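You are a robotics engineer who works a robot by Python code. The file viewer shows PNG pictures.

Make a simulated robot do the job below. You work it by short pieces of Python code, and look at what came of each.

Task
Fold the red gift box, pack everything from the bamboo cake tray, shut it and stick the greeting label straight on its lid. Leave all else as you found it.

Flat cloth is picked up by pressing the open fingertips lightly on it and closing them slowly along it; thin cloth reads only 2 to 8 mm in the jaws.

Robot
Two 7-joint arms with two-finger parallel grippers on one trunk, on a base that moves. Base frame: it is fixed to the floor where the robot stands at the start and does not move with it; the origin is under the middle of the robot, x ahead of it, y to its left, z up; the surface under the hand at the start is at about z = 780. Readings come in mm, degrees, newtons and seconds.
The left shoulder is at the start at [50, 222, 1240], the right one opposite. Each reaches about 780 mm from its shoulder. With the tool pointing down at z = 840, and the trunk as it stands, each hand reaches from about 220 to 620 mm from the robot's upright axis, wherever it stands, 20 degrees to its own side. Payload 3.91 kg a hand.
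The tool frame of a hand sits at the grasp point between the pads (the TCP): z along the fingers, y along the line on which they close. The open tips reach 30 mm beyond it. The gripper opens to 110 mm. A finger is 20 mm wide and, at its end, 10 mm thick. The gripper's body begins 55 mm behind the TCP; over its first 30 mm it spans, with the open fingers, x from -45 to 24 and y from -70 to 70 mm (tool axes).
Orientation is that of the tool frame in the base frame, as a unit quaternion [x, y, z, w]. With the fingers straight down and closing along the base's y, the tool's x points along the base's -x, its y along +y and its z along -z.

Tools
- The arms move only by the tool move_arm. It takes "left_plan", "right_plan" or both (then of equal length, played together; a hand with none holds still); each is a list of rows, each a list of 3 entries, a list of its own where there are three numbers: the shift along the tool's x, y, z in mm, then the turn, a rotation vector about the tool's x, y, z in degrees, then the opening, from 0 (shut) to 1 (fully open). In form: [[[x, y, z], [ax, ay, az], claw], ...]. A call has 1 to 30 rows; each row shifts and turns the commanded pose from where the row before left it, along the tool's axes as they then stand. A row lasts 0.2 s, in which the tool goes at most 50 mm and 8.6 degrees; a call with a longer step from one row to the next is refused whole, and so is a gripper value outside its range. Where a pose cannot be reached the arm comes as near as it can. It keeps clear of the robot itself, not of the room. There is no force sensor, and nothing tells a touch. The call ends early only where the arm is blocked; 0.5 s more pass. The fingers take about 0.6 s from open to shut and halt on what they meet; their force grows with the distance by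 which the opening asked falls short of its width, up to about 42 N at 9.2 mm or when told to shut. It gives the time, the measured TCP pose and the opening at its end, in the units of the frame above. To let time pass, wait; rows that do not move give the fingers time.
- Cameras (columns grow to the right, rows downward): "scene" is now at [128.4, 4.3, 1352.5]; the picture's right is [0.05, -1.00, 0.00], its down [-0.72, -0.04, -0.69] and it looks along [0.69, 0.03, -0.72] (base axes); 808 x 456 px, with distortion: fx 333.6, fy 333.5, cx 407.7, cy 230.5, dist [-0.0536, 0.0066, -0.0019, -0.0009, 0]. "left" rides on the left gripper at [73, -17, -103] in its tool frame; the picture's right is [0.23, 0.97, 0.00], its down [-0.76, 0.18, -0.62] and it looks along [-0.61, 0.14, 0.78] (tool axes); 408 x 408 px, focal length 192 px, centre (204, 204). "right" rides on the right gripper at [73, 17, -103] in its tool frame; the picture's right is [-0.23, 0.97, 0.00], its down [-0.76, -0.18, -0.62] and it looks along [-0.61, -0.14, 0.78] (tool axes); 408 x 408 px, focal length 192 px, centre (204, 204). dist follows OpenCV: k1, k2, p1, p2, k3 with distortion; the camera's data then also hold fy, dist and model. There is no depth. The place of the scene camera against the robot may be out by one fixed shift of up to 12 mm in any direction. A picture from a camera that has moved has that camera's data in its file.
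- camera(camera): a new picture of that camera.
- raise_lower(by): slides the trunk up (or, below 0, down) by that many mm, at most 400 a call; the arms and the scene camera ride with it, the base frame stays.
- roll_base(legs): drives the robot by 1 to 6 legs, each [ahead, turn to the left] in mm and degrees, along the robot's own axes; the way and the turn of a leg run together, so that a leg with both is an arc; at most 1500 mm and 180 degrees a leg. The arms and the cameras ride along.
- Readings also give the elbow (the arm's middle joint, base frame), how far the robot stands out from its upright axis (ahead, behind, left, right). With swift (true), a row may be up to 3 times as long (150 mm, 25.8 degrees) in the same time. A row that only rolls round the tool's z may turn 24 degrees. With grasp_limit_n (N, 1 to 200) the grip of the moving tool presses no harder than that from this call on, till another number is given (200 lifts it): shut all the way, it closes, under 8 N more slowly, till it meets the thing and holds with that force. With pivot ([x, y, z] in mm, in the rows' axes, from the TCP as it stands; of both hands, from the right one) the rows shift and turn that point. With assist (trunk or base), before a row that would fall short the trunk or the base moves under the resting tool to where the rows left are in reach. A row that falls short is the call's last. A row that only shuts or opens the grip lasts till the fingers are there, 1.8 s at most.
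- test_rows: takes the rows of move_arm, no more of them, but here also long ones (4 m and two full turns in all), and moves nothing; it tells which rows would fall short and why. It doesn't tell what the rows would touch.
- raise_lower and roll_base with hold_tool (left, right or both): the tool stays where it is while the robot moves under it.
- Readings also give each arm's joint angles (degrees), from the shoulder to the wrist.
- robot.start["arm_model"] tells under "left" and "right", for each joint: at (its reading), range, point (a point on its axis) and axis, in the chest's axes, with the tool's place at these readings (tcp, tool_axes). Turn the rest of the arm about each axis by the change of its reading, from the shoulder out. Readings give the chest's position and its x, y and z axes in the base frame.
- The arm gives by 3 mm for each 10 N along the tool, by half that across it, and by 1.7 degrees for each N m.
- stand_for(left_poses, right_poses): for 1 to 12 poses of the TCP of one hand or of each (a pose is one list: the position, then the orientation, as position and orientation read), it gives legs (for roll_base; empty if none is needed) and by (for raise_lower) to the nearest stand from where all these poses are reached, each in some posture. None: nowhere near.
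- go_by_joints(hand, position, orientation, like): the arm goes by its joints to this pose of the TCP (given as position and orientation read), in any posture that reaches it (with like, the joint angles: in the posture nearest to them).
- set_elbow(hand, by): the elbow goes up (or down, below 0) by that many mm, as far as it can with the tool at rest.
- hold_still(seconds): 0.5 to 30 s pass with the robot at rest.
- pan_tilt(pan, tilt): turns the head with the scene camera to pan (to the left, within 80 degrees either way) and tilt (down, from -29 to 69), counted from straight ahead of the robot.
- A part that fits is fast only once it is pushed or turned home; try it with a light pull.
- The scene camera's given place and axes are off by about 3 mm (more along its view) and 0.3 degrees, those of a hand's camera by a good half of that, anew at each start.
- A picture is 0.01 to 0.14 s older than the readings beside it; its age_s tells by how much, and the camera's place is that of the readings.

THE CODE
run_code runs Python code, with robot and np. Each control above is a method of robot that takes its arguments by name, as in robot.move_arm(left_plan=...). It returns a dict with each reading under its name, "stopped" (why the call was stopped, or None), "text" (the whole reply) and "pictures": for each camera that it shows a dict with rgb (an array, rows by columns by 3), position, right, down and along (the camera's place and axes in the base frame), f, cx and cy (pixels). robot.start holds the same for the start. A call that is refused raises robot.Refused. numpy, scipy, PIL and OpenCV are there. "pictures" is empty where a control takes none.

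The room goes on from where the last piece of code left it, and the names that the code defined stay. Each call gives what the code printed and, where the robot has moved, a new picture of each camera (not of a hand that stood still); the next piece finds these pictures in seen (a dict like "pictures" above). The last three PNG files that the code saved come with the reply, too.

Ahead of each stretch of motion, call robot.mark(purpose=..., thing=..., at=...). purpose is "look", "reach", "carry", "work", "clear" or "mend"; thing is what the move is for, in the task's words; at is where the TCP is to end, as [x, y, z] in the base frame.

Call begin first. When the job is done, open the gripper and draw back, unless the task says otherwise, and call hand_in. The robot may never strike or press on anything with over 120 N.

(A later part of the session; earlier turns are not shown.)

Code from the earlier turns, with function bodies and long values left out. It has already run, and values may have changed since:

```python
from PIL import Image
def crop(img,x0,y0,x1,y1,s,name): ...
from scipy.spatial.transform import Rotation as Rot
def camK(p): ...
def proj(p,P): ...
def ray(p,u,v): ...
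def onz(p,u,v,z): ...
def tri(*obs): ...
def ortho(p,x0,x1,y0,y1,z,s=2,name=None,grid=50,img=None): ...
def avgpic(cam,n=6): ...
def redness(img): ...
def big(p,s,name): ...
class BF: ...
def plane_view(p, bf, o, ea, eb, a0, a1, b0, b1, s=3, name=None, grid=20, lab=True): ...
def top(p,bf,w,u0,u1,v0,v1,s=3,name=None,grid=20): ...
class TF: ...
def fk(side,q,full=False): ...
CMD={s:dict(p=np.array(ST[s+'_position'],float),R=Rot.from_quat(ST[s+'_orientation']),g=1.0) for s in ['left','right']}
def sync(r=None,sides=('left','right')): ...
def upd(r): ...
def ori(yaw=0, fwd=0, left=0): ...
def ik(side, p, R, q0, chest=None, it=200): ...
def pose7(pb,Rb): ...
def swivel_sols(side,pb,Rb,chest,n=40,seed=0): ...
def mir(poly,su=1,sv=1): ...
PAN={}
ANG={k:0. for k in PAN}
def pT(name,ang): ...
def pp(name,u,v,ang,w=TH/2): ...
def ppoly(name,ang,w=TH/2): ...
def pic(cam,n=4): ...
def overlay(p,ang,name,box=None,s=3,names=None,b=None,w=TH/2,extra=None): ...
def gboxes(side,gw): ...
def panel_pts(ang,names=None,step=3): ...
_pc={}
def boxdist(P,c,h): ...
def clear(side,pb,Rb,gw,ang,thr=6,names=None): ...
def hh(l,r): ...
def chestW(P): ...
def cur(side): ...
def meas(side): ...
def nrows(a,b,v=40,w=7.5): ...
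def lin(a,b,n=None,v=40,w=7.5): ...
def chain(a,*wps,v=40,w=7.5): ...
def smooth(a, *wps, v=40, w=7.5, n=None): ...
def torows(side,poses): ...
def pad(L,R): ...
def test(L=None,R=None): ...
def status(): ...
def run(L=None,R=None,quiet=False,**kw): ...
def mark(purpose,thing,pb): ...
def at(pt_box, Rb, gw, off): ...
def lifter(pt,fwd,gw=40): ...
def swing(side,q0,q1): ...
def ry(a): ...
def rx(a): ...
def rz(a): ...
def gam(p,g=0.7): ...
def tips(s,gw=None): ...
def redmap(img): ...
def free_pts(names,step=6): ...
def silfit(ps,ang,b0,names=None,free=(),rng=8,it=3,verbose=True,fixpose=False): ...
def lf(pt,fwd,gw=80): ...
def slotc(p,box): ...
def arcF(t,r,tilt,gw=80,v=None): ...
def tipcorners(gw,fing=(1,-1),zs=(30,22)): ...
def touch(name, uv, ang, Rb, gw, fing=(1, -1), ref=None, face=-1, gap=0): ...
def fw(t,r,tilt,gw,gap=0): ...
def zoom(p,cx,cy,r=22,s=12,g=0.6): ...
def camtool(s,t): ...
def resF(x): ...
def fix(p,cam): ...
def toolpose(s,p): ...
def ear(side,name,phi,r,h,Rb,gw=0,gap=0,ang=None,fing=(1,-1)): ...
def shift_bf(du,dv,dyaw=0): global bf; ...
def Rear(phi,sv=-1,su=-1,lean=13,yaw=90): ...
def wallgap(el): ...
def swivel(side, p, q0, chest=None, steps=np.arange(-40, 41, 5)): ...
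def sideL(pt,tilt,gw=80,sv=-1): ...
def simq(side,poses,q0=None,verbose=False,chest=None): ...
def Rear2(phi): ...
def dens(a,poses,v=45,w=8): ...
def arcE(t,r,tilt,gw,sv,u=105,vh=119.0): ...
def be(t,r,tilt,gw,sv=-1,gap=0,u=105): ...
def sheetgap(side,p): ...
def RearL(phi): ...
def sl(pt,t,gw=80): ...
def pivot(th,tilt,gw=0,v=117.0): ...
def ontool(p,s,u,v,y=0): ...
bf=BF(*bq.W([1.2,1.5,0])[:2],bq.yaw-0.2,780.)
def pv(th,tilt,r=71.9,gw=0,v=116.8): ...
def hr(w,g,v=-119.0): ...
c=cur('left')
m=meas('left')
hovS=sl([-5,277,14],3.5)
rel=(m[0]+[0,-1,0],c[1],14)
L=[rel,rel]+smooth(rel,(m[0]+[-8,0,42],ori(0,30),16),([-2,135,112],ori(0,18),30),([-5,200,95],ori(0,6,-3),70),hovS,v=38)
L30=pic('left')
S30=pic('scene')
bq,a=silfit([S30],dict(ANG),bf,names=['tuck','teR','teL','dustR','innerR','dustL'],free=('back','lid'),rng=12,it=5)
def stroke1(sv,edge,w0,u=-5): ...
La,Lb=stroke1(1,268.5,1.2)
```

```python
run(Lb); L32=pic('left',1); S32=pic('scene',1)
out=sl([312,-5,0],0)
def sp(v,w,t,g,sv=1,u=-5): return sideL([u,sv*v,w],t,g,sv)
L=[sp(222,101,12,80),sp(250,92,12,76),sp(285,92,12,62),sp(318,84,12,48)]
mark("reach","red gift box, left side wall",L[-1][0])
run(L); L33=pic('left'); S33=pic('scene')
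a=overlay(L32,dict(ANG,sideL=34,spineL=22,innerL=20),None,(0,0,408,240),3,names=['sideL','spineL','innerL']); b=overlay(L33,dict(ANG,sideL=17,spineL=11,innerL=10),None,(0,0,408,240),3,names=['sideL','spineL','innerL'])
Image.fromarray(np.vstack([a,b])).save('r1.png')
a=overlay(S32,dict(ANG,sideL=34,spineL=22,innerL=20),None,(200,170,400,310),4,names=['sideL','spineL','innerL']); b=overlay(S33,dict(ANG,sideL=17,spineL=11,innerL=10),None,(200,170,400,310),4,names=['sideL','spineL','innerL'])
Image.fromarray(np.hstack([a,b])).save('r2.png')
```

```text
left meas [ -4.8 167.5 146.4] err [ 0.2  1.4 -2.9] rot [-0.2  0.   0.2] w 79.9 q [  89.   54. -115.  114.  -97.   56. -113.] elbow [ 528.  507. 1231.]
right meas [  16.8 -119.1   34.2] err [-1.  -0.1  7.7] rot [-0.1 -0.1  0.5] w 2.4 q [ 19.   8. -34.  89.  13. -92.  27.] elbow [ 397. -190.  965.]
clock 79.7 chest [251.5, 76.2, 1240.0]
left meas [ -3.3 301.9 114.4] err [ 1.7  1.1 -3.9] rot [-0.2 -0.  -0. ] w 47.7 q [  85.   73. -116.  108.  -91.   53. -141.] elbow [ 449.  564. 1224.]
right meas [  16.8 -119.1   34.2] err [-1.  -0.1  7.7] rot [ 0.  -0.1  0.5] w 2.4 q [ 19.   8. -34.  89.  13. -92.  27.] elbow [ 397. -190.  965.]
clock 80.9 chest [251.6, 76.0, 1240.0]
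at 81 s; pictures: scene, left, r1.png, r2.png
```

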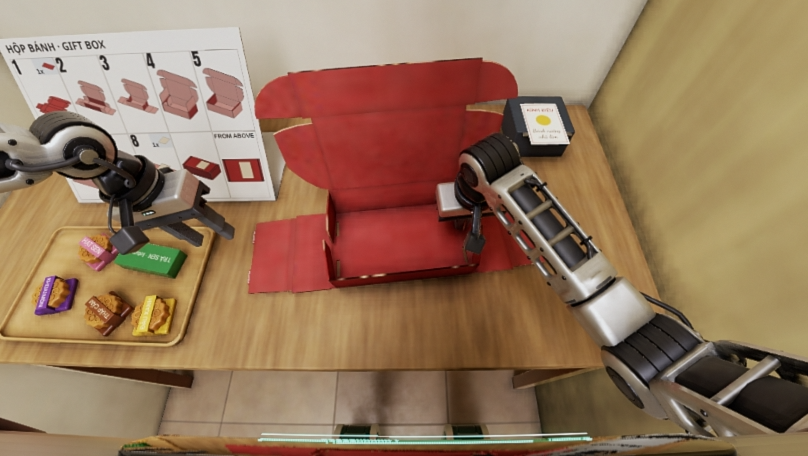

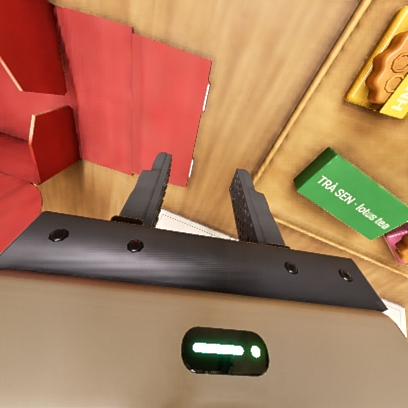

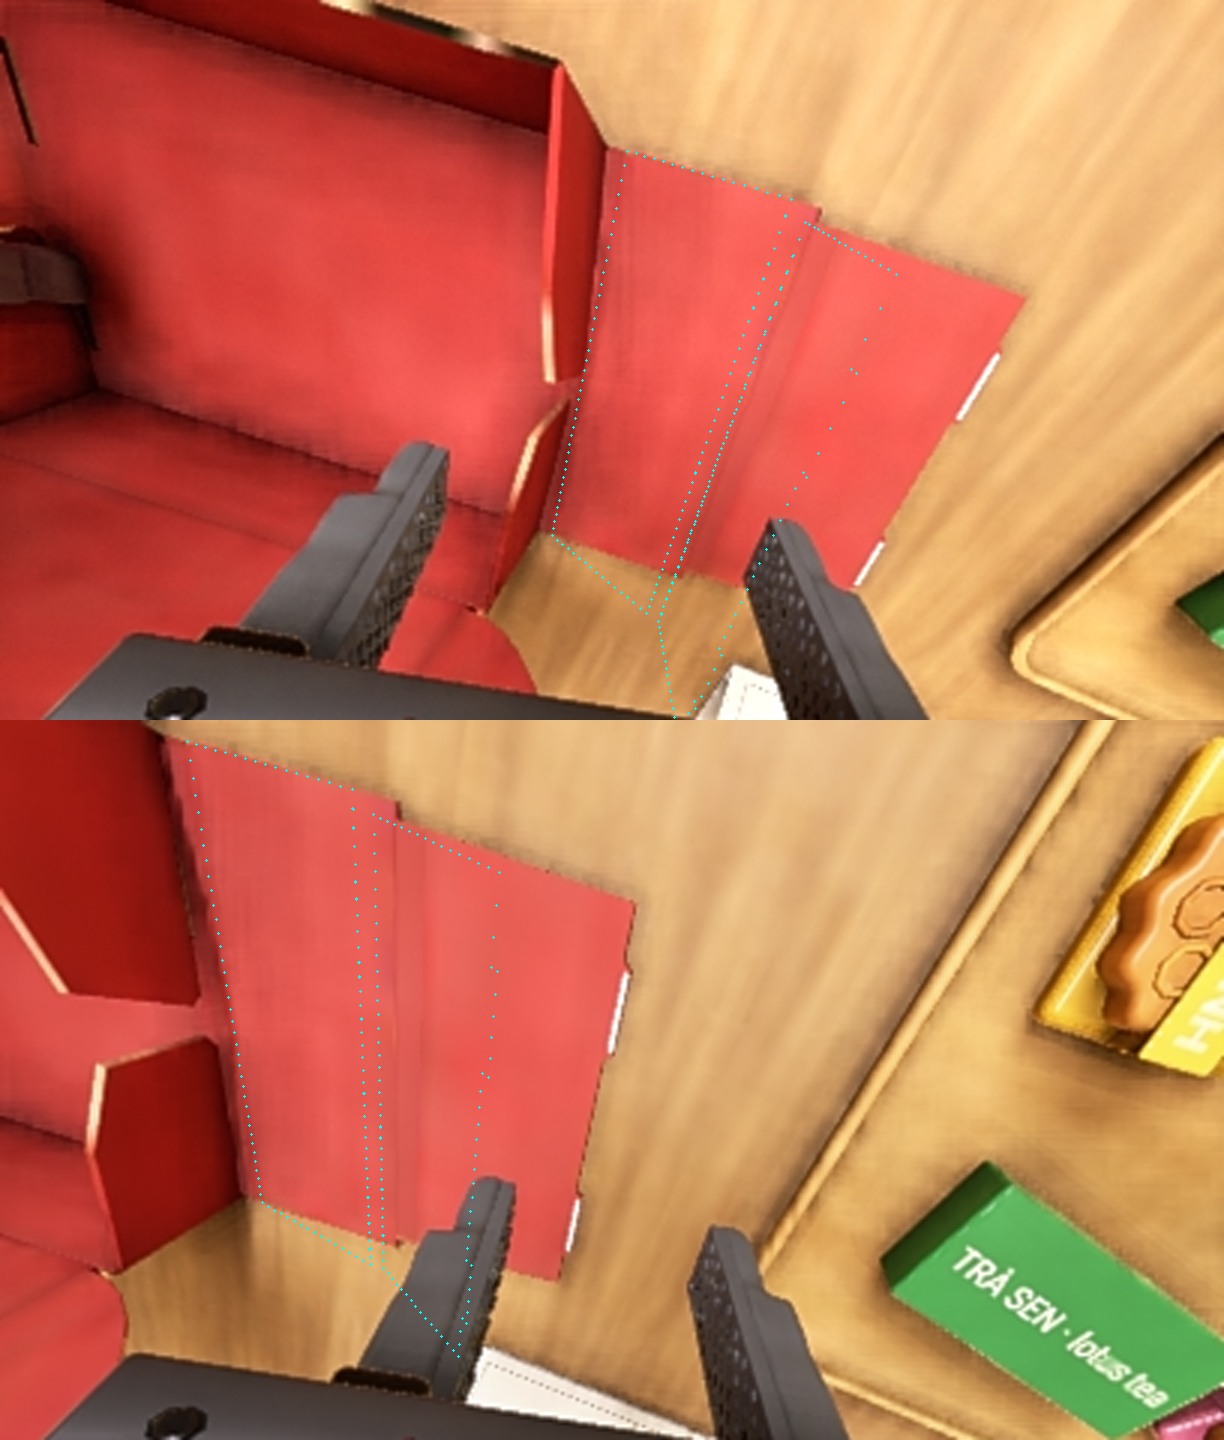

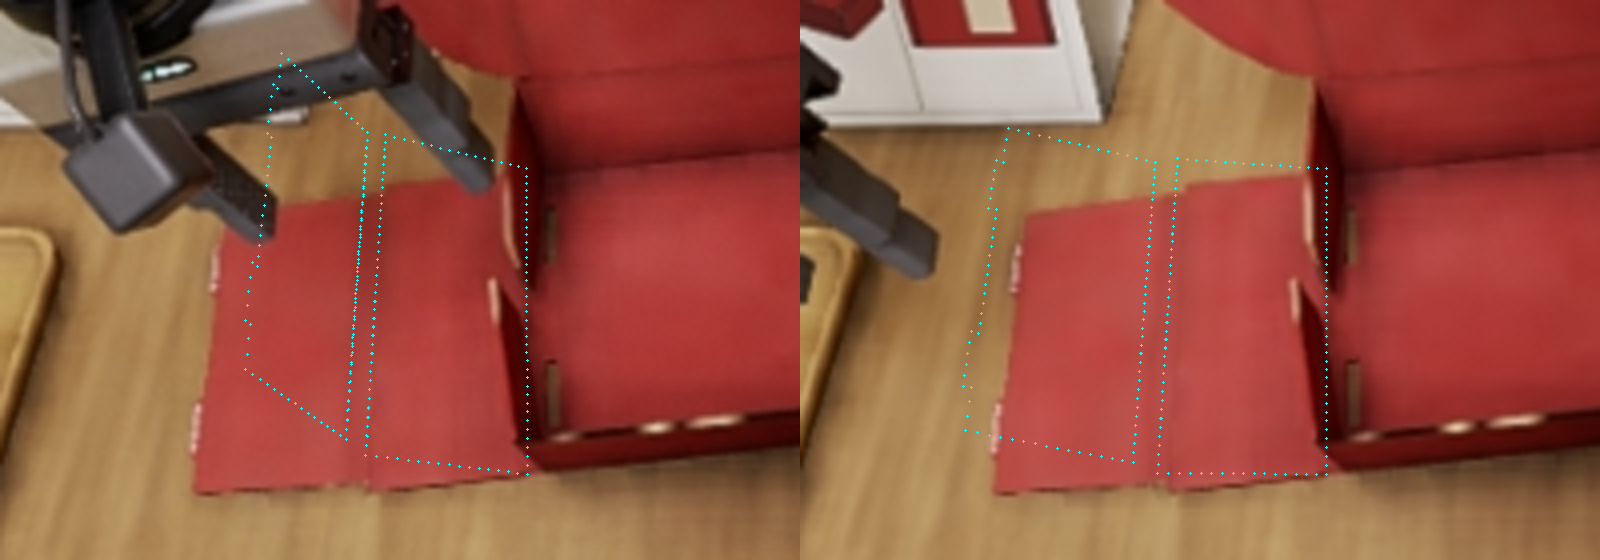

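```python
CMD['left']['p']=CMD['left']['p']+bf.R.apply([1.3,1.1,-3.0])
tpb=toolpose('left',L33)[0]; print(tpb.round(1),cur('left')[0].round(1))
L=smooth(cur('left'),sp(290,40,6,72),sp(277,12,3.5,80),v=35)
mark("mend","red gift box, left side wall",L[-1][0])
run(L); L34=pic('left'); print(toolpose('left',L34)[0].round(1),cur('left')[0].round(1))
top(L34,bf,2.5,-90,90,180,300,5,'s1.png',grid=10)
```

```text
[ -3.8 300.6 114.8] [ -3.7 301.9 115.3]
left meas [ -6.  239.   45.4] err [-1.   0.1  1. ] rot [-0.3 -0.1 -0.2] w 80.6 q [  80.   54. -122.  104. -107.   50. -117.] elbow [ 524.  509. 1195.]
right meas [  16.9 -119.1   34.2] err [-0.9 -0.1  7.7] rot [ 0.  -0.1  0.5] w 2.4 q [ 19.   8. -34.  90.  13. -92.  27.] elbow [ 393. -189.  963.]
clock 82.6 chest [252.7, 77.5, 1238.0]
[ -5.  239.2  45.2] [ -5.  238.9  44.4]
at 83 s; pictures: scene, left, s1.png
```

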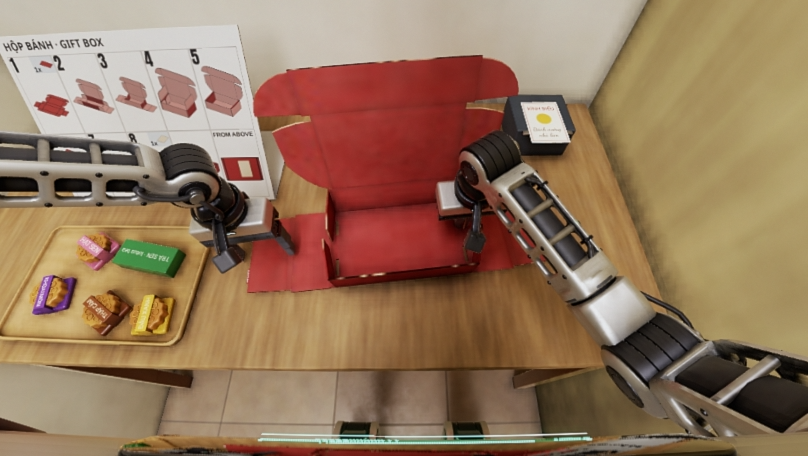

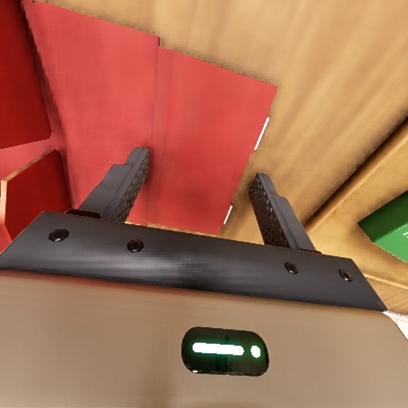

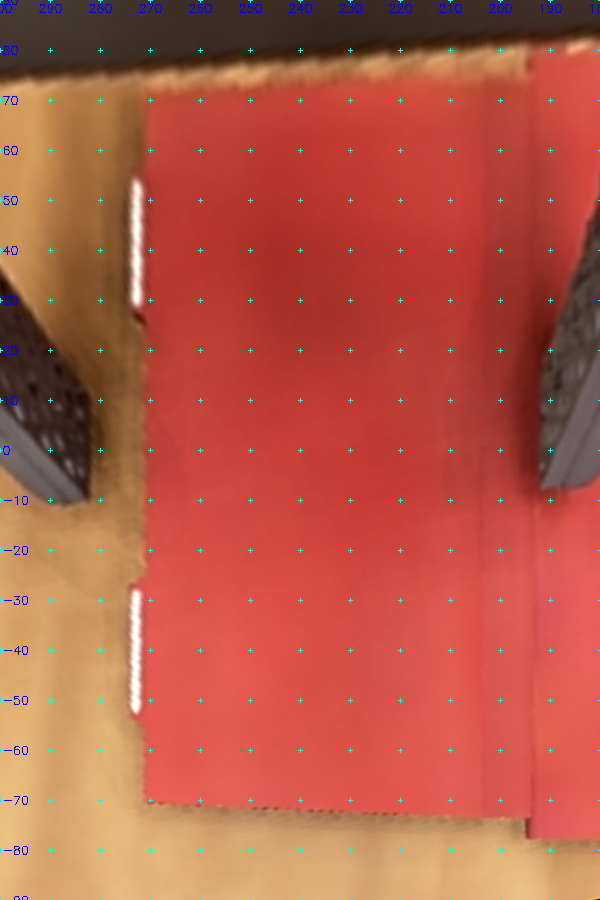

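```python
def stroke1(sv,edge,w0,u=-5):
    h=edge-67.2; r=62.0
    P=[(edge+5,4,3.5),(edge+3,w0,3.5),(edge-1,w0,3.5),(edge-5,w0,3.5),(edge-5.6,w0+3,3.5),(edge-6.2,w0+8,4)]
    P+=[(h+r*np.cos(np.radians(a)),1+r*np.sin(np.radians(a)),t) for a,t in [(15,6),(26,10),(38,14),(50,18),(62,22),(74,25),(84,27),(92,28)]]
    return [sideL([u,sv*v,w],t,80,sv) for v,w,t in P]
La=stroke1(1,270.5,-0.3)
mark("work","red gift box, left side wall",La[-1][0])
if 'every' in test(La):
    run(La); L35=pic('left',1); S35=pic('scene',1)
    overlay(L35,dict(ANG,sideL=3,spineL=15,innerL=70),'t1.png',(0,0,408,240),3,names=['sideL','spineL','innerL'])
    overlay(S35,dict(ANG,sideL=3,spineL=15,innerL=70),'t2.png',(200,170,400,310),5,names=['sideL','spineL','innerL'])
```

```text
test 14 rows: every row is in reach
left meas [ -5.1 180.1 110.9] err [-0.1  0.2  2.7] rot [-0.2  0.1 -0.1] w 80.6 q [  79.   62. -113.  109.  -84.   39. -136.] elbow [ 494.  535. 1201.]
right meas [  16.9 -119.1   34.2] err [-0.9 -0.1  7.7] rot [ 0.  -0.1  0.5] w 2.4 q [ 19.   8. -34.  90.  13. -92.  27.] elbow [ 394. -190.  965.]
clock 86.0 chest [252.8, 77.5, 1238.5]
at 86 s; pictures: scene, left, t1.png, t2.png
```

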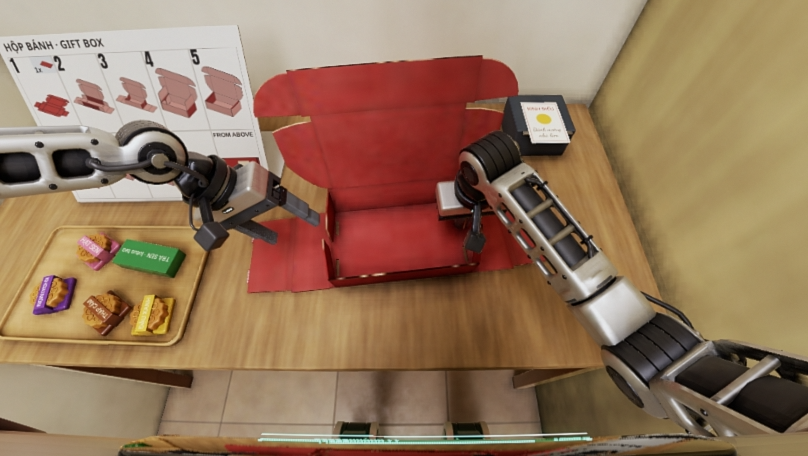

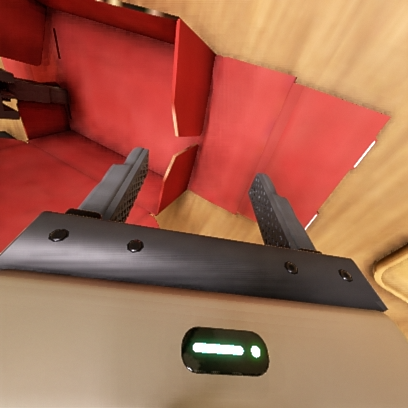

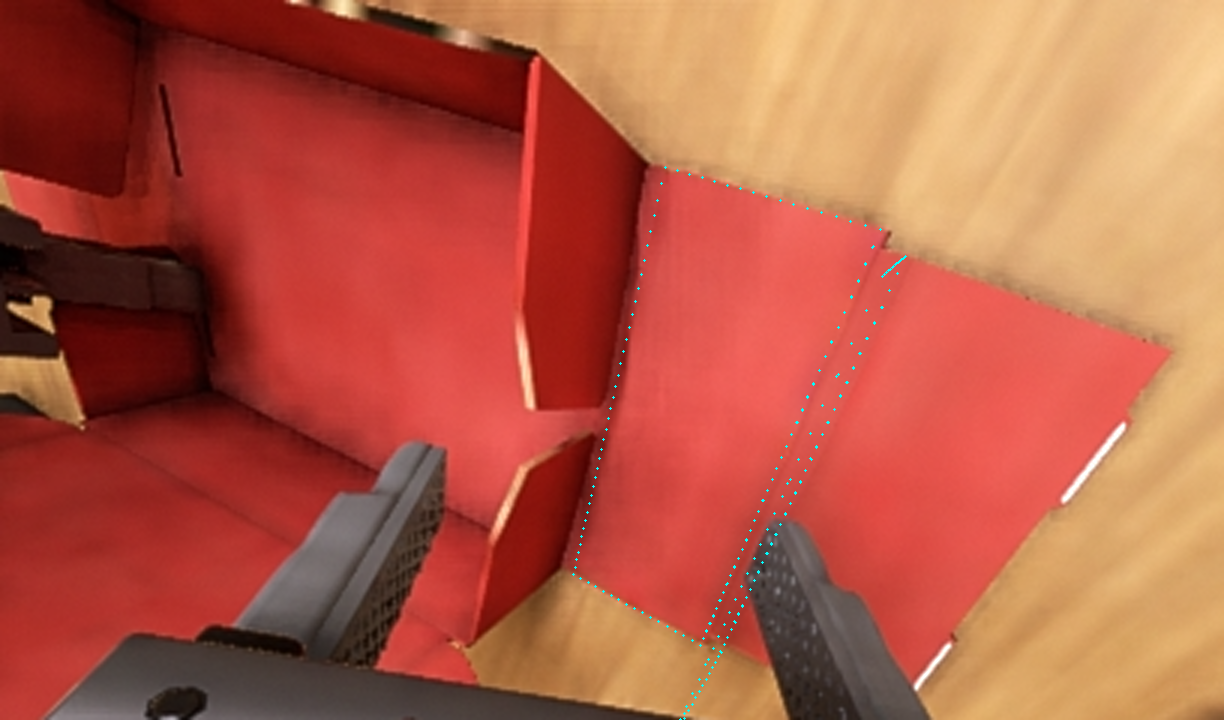

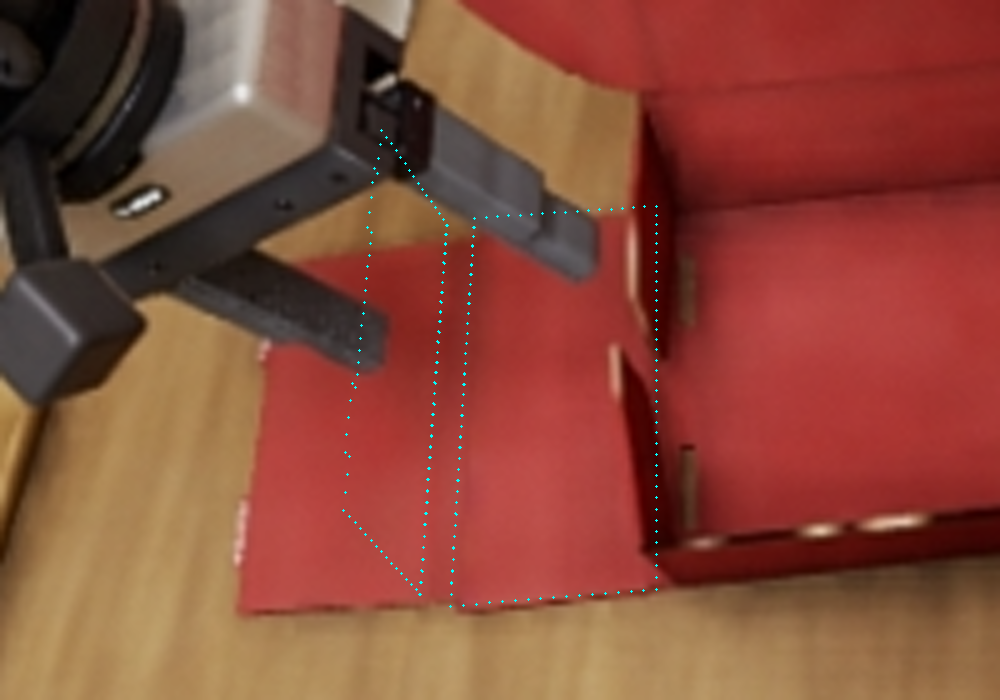

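```python
def cfg(sv,t1,t2,t3):
    n='L' if sv>0 else 'R'; return dict(ANG,**{'side'+n:t1,'spine'+n:t2,'inner'+n:t3})
def blk(sv,v,w,t,g=0,u=-5):  # leading back corner of the inner finger at (v,w)
    return at([u,sv*v,w],ori(0,0,-sv*t),g,[0,-sv*(g/2+10),30])
def roll(sv,t1,t2,t3,r,t,g=None,u=-5,dw=0,vo=126.0):
    n='L' if sv>0 else 'R'; Rb=ori(0,0,-sv*t); g0=g if g is not None else 30
    p=touch('inner'+n,(u,sv*(203+r)),cfg(sv,t1,t2,t3),Rb,g0,fing=(-sv,))
    Pin=p[0]+Rb.apply([0,-sv*g0/2,30])+[0,0,dw]
    if g is None: g=(vo-sv*Pin[1])/np.cos(np.radians(t))
    return at(Pin,Rb,g,[0,-sv*g/2,30])
def rise(sv,u=-5,tmax=28):
    out=[]
    for a,t in [(16,25),(28,25),(40,26),(52,tmax)]:
        E=np.array([124.4+146*np.cos(np.radians(a)),1.25+146*np.sin(np.radians(a))]); T=E-24*np.array([np.sin(np.radians(t)),np.cos(np.radians(t))])
        out.append((blk(sv,T[0],T[1],t,0,u),(a,0,0)))
    for c,r,t,g in [((60,4,3),43,tmax,8),((71,6,5),43,tmax-1,22),((82,8,6),43,25,36),((91,12,9),44,22,48)]: out.append((roll(sv,*c,r,t,g,u),c))
    return out
def over(sv,u=-5):
    return [(roll(sv,*c,r,t,g,u),c) for c,r,t,g in [((92,24,18),45,20,56),((92,36,28),45,18,60),((91,48,38),45,16,60),((90,58,48),45,14,None)]]
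def tuck(sv,u=-5):
    return [(roll(sv,*c,r,t,None,u,dw),c) for c,r,t,dw in [((90,68,58),45,11,0),((90,76,68),45,7,0),((90,80,78),45,4,0),((90,82,86),45,2,0),((90,85,90),45,1,0),((90,90,90),45,0,0)]]
for p,c in rise(1)+over(1)+tuck(1):
    print(c,p[0].round(),round(p[2],1),sheetgap('left',p),clear('left',*p,cfg(1,*c),thr=2))
preU=blk(1,281,11,25)
Lp=smooth(cur('left'),blk(1,250,75,25,30),blk(1,283,45,25,5),preU,v=38)
simq('left',Lp+[blk(1,257,11,25)]+[p for p,c in rise(1)+over(1)+tuck(1)])
def rolled(p,ang,piv,up=0):
    Rr=Rot.from_rotvec([np.radians(ang),0,0]); piv=np.array(piv,float)
    return (piv+Rr.apply(p[0]-piv)+[0,0,up],Rr*p[1],p[2])
m=meas('right'); hR0=(m[0].copy(),cur('right')[1],0); holdR2=cur('right')
Rp=[(m[0]+[0,0,-3],hR0[1],0),hR0]+[rolled(hR0,a,[0,-128,0],0.5) for a in (2,4,5.3)]
simq('right',Rp); print(Rp[-1][0].round(1))
```

```text
(16, 0, 0) [ -5. 276.  43.] 0 112 [('innerL', 'f-1', 0.2)]
(28, 0, 0) [ -5. 265.  71.] 0 122 [('innerL', 'f-1', -0.1)]
(40, 0, 0) [ -5. 248.  96.] 0 131 [('innerL', 'f-1', -0.5)]
(52, 0, 0) [ -5. 226. 117.] 0 141 [('innerL', 'f-1', -0.9)]
(60, 4, 3) [ -5. 206. 126.] 8 144 [('innerL', 'f-1', 0.2)]
(71, 6, 5) [ -5. 188. 134.] 22 147 [('innerL', 'f-1', 0.0)]
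(82, 8, 6) [ -5. 169. 137.] 36 147 [('innerL', 'f-1', 0.1)]
(91, 12, 9) [ -5. 148. 136.] 48 147 [('innerL', 'f-1', 0.4)]
(92, 24, 18) [ -5. 133. 128.] 56 146 [('innerL', 'f-1', 0.1)]
(92, 36, 28) [ -5. 120. 115.] 60 144 [('innerL', 'f-1', 0.0)]
(91, 48, 38) [ -5. 110. 100.] 60 142 [('feL', 'f+1', 0.5), ('innerL', 'f-1', 0.4)]
(90, 58, 48) [ -5. 107.  86.] 55.1 139 [('feL', 'f+1', -2.4), ('sideL', 'f+1', 0.7), ('innerL', 'f-1', 0.0)]
(90, 68, 58) [ -5. 108.  73.] 49.0 135 [('feL', 'f+1', -3.8), ('sideL', 'f+1', 0.6), ('innerL', 'f-1', 0.0)]
(90, 76, 68) [ -5. 110.  64.] 39.3 133 [('feL', 'f+1', -3.9), ('feL', 'F+1', -0.2), ('sideL', 'f+1', 0.4), ('innerL', 'f-1', 0.1)]
(90, 80, 78) [ -5. 113.  58.] 30.0 132 [('feL', 'f+1', -4.0), ('feL', 'F+1', -1.2), ('sideL', 'f+1', 0.4), ('innerL', 'f-1', 0.3)]
(90, 82, 86) [ -5. 116.  55.] 22.6 131 [('feL', 'f+1', -4.1), ('feL', 'F+1', -1.6), ('sideL', 'f+1', 0.4), ('sideL', 'F+1', 1.4), ('spineL', 'F+1', 1.9), ('innerL', 'f-1', 0.2)]
(90, 85, 90) [ -5. 118.  53.] 17.0 130 [('feL', 'f+1', -4.2), ('feL', 'F+1', -2.0), ('sideL', 'f+1', 0.4), ('sideL', 'F+1', 0.9), ('spineL', 'F+1', 1.2), ('innerL', 'f-1', 0.0)]
(90, 90, 90) [ -5. 120.  51.] 12.8 130 [('feL', 'f+1', -4.3), ('feL', 'F+1', -2.0), ('sideL', 'f+1', 0.3), ('sideL', 'F+1', 0.3), ('spineL', 'F+1', 0.3), ('spineL', 'F-1', 0.0), ('innerL', 'f-1', 0.0), ('innerL', 'F-1', 0.0)]
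left wallgap  maxerr 0.0 qmin [  69.   31. -122.   92. -106.   35. -169.] qmax [  87.   73. -114.  113.  -68.   56.  -98.] end [  81.   31. -122.  100. -106.   56.  -98.]
right wallgap [146, 146, 143, 141, 139] maxerr 0.0 qmin [ 18.   8. -34.  90.  13. -92.  25.] qmax [ 19.   9. -31.  91.  18. -90.  27.] end [ 18.   9. -31.  91.  18. -90.  25.]
[  16.9 -122.3   35.4]
at 86 s; pictures: none, as the robot has not moved
```

```python
mark("mend","red gift box, left side wall",preU[0])
n=len(Lp); Rq=[cur('right')]*(n-len(Rp))+Rp if n>len(Rp) else Rp
if 'every' in test(Lp,Rq): run(Lp,Rq,grasp_limit_n=200)
L36=pic('left'); S36=pic('scene')
class RB:
    def __init__(s,b,ang,piv,up=0): s.b=b; s.Rr=Rot.from_rotvec([np.radians(ang),0,0]); s.piv=np.array(piv,float); s.up=up
    def W(s,P): return s.b.W(s.piv+s.Rr.apply(np.asarray(P,float)-s.piv)+[0,0,s.up])
overlay(L36,dict(ANG,sideL=0),'u1.png',(0,0,408,240),3,names=['sideL','innerL','feL','beL'],b=RB(bf,5,[0,-128,0]))
overlay(S36,dict(ANG,sideL=0),'u2.png',(180,40,560,310),3.5,names=['sideL','innerL','front','lid','tuck','base'],b=RB(bf,5,[0,-128,0]))
```

```text
test 5 rows: every row is in reach
left meas [ -5.4 301.   35.1] err [-0.4 -1.7  1.1] rot [ 0.   0.2 -0.2] w 0.0 q [  68.   68. -113.   92.  -69.   37. -168.] elbow [ 458.  556. 1184.]
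right meas [  16.5 -120.7   35.6] err [-0.4  1.6  0.2] rot [-0.5  0.1  0.1] w 2.4 q [ 18.   9. -31.  91.  17. -90.  25.] elbow [ 387. -196.  967.]
clock 88.0 chest [252.6, 77.7, 1240.3]
at 88 s; pictures: scene, right, left, u1.png, u2.png
```

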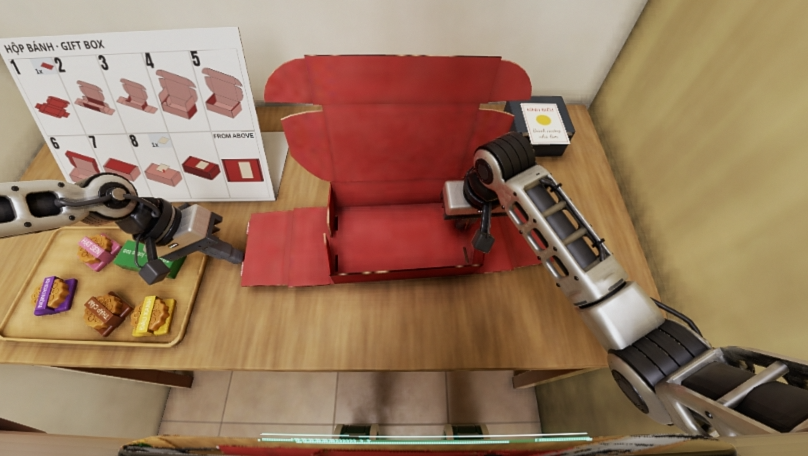

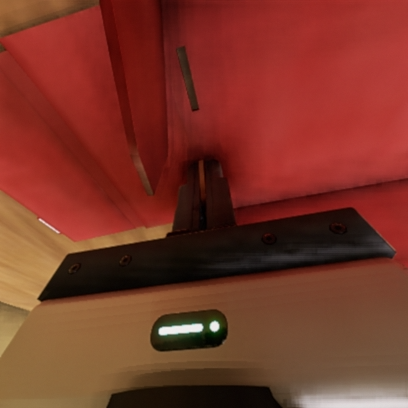

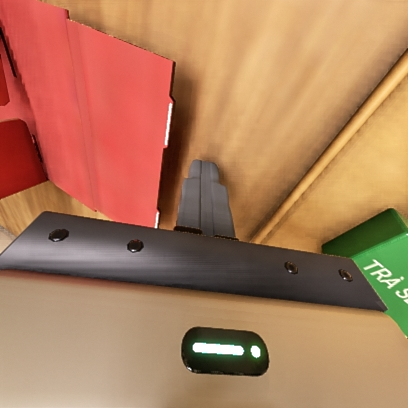

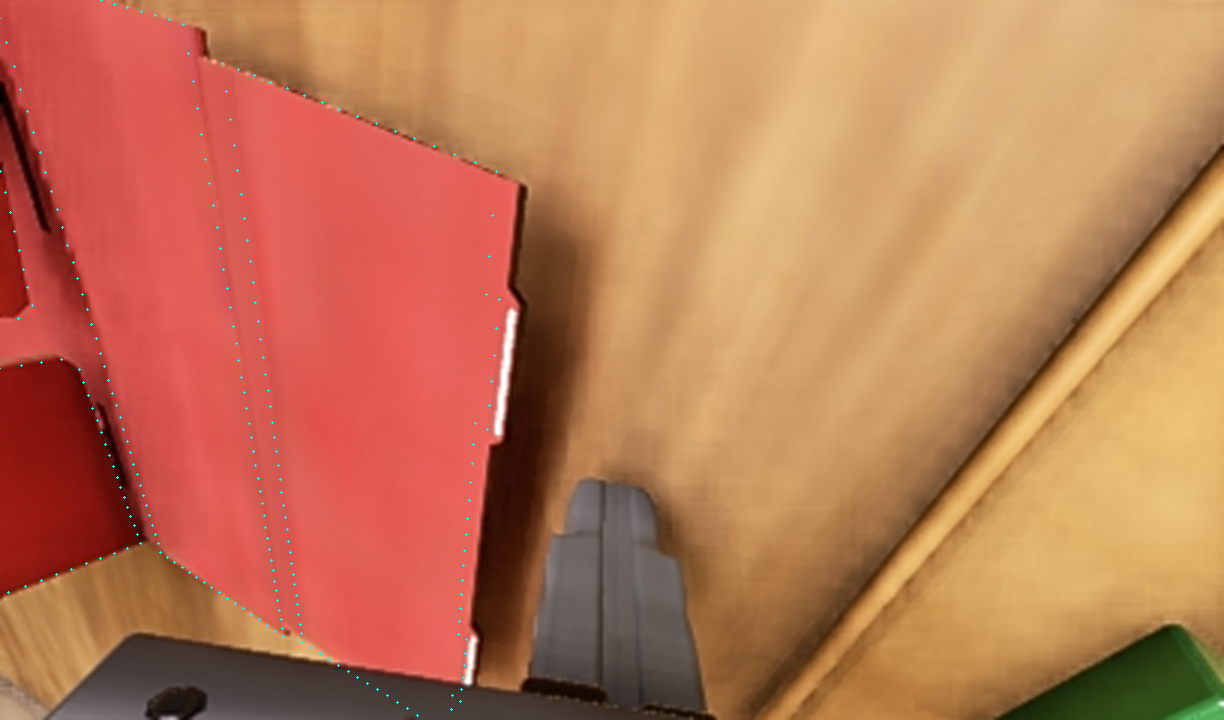

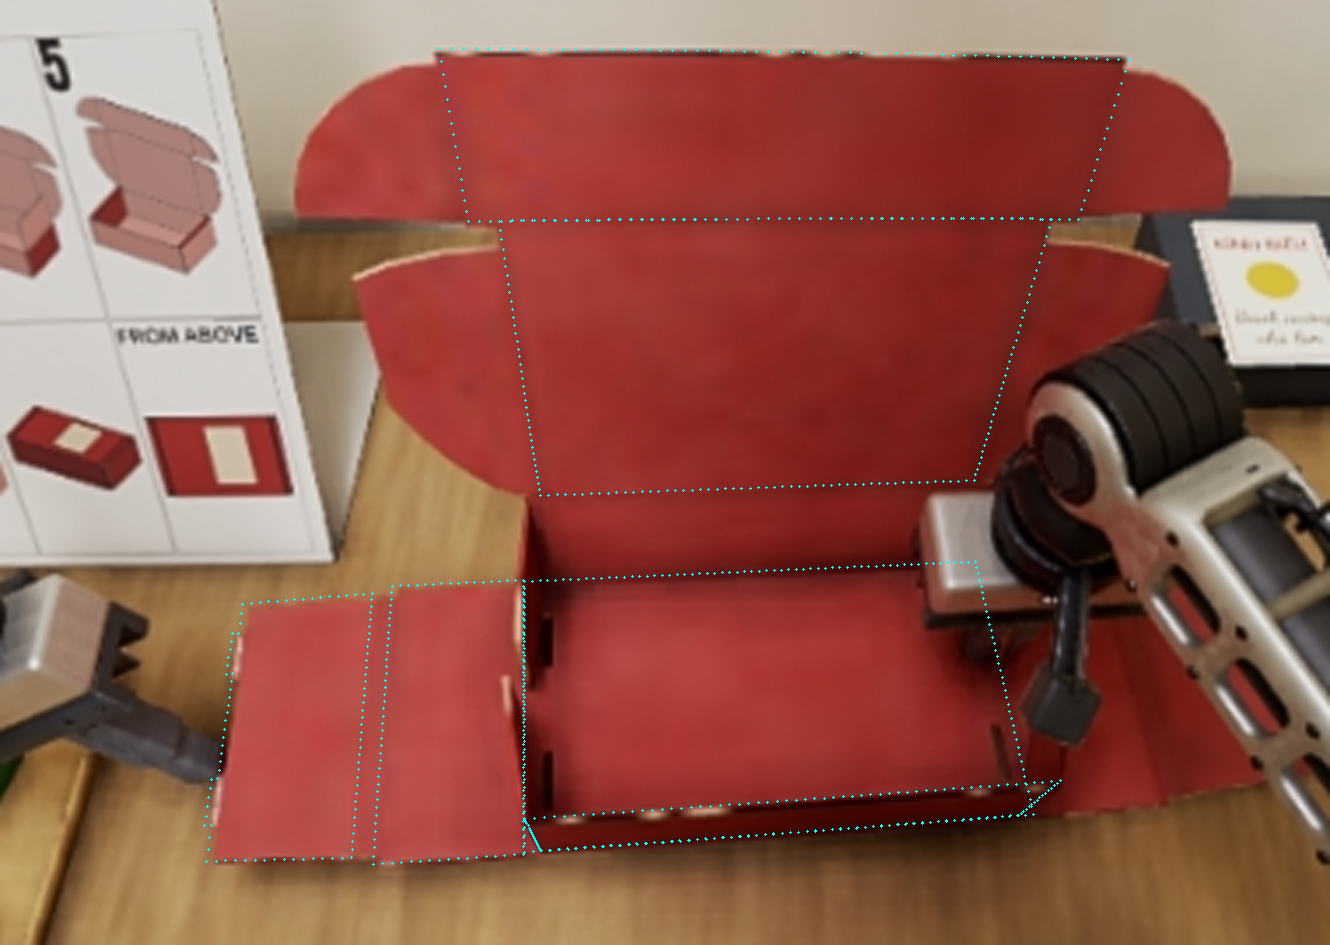

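```python
RS=rise(1)
L=[blk(1,268,11,25),blk(1,259,11.5,25),blk(1,258,12,25),blk(1,257,14,25),blk(1,256,16,25),RS[0][0]]
R=[Rp[-1],Rp[-1],Rp[2+1],Rp[2],hR0,holdR2]
mark("work","red gift box, left side wall",RS[-1][0][0])
Lr=dens(RS[0][0],[p for p,c in RS[1:]],v=32)
if 'every' in test(L+Lr,R):
    run(L+Lr,R)
    L37=pic('left'); S37=pic('scene')
    overlay(L37,cfg(1,*RS[-1][1]),'v1.png',(0,0,408,260),3,names=['sideL','innerL','spineL'])
    overlay(S37,cfg(1,*RS[-1][1]),'v2.png',(180,100,560,310),3.5,names=['sideL','innerL','front','base'])
```

```text
test 13 rows: every row is in reach
left meas [ -5.8 148.3 139.6] err [-0.8 -0.2  3.7] rot [-0.3 -0.2  0.1] w 47.8 q [  86.   56. -115.  113.  -92.   45. -119.] elbow [ 522.  514. 1220.]
right meas [  17.1 -118.9   34.6] err [-0.7  0.1  8.1] rot [-0.2 -0.3  0. ] w 2.4 q [ 19.   8. -34.  90.  13. -92.  27.] elbow [ 395. -190.  966.]
clock 91.2 chest [251.6, 77.5, 1238.8]
at 91 s; pictures: scene, right, left, v1.png, v2.png
```

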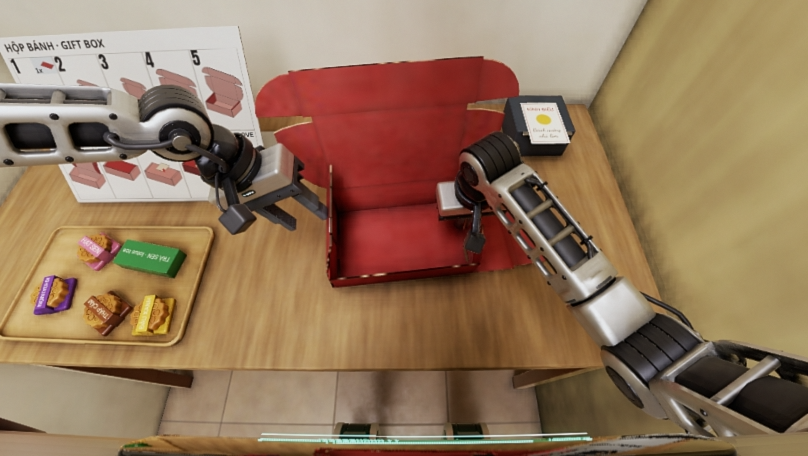

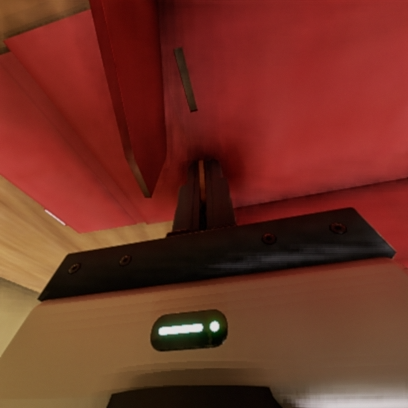

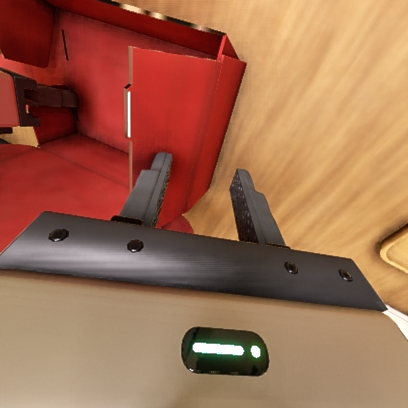

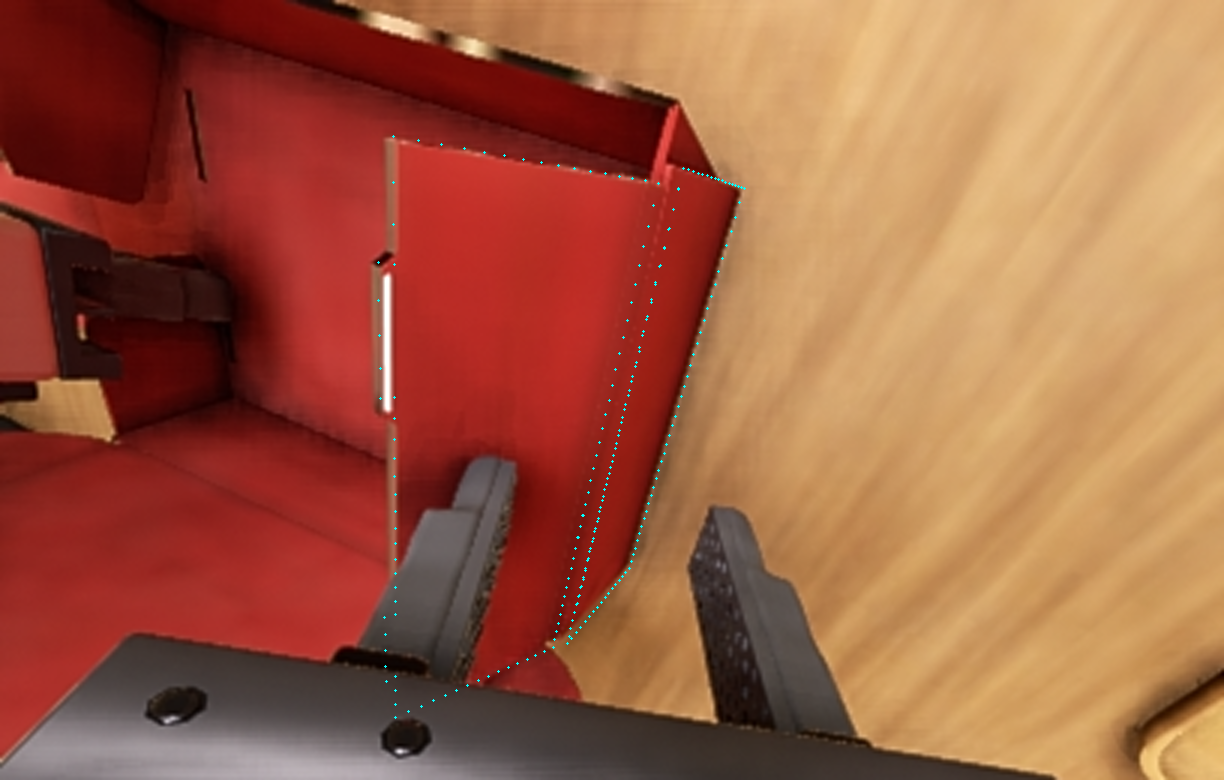

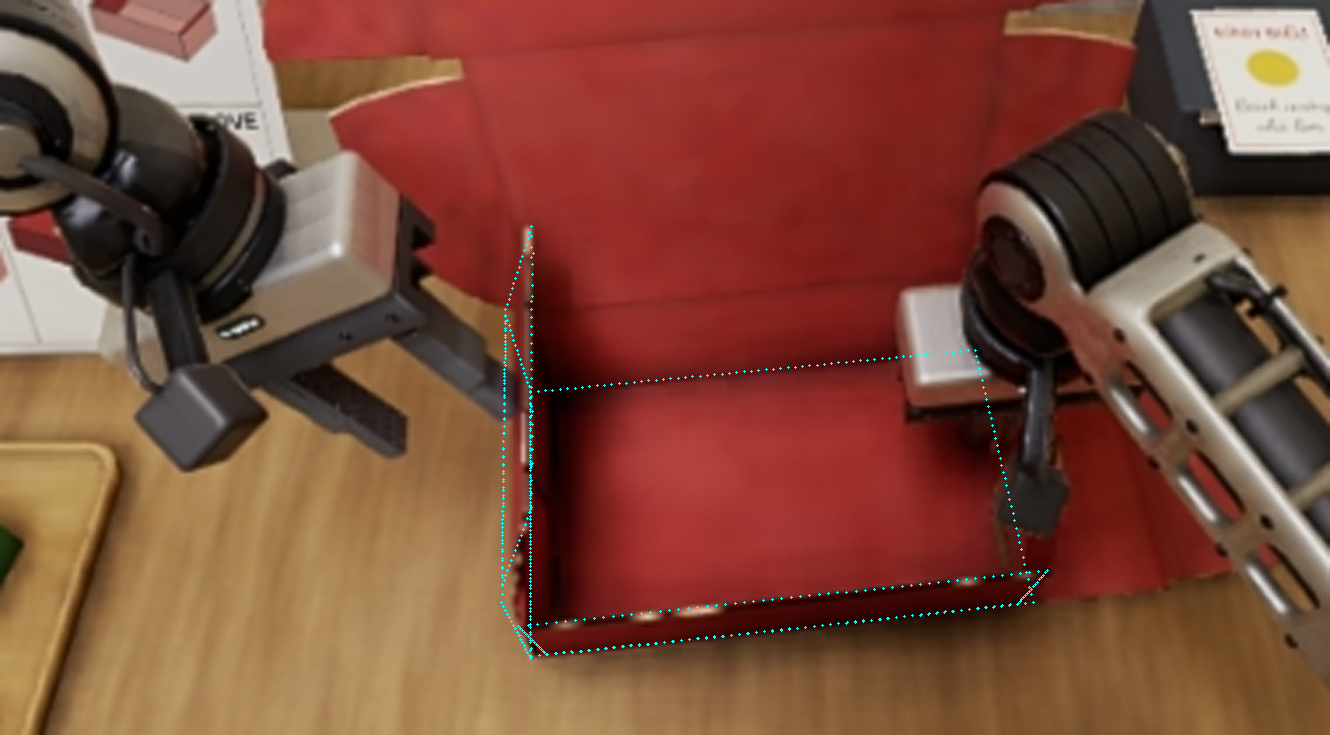

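```python
import inspect
print(ANG)
print(status())
for c in ['scene','left','right']:
    p=pic(c,1)
    from PIL import Image
    im=Image.fromarray(p['rgb'].astype('uint8'))
    im=im.resize((im.width*2,im.height*2),Image.LANCZOS)
    im.save(f'c2_0_{c}.png')
```

```text
{'base': 0.0, 'front': 80, 'back': 87, 'lid': 0, 'tuck': 0.0, 'feL': 80, 'beL': 85, 'sideL': 1, 'spineL': 0.0, 'innerL': 0.0, 'dustL': 0.0, 'teL': 0.0, 'feR': 72, 'beR': 89, 'sideR': 1, 'spineR': 0.0, 'innerR': 0.0, 'dustR': 0.0, 'teR': 0.0}
left meas [ -5.8 148.3 139.6] err [-0.8 -0.2  3.7] rot [-0.3 -0.2  0.1] w 47.8 q [  86.   56. -115.  113.  -92.   45. -119.] elbow [ 522.  514. 1220.]
right meas [  17.1 -118.9   34.6] err [-0.7  0.1  8.1] rot [-0.2 -0.3  0. ] w 2.4 q [ 19.   8. -34.  90.  13. -92.  27.] elbow [ 395. -190.  966.]
clock 91.2 chest [251.6, 77.5, 1238.8]
None
at 91 s; pictures: c2_0_scene.png, c2_0_left.png, c2_0_right.png
```

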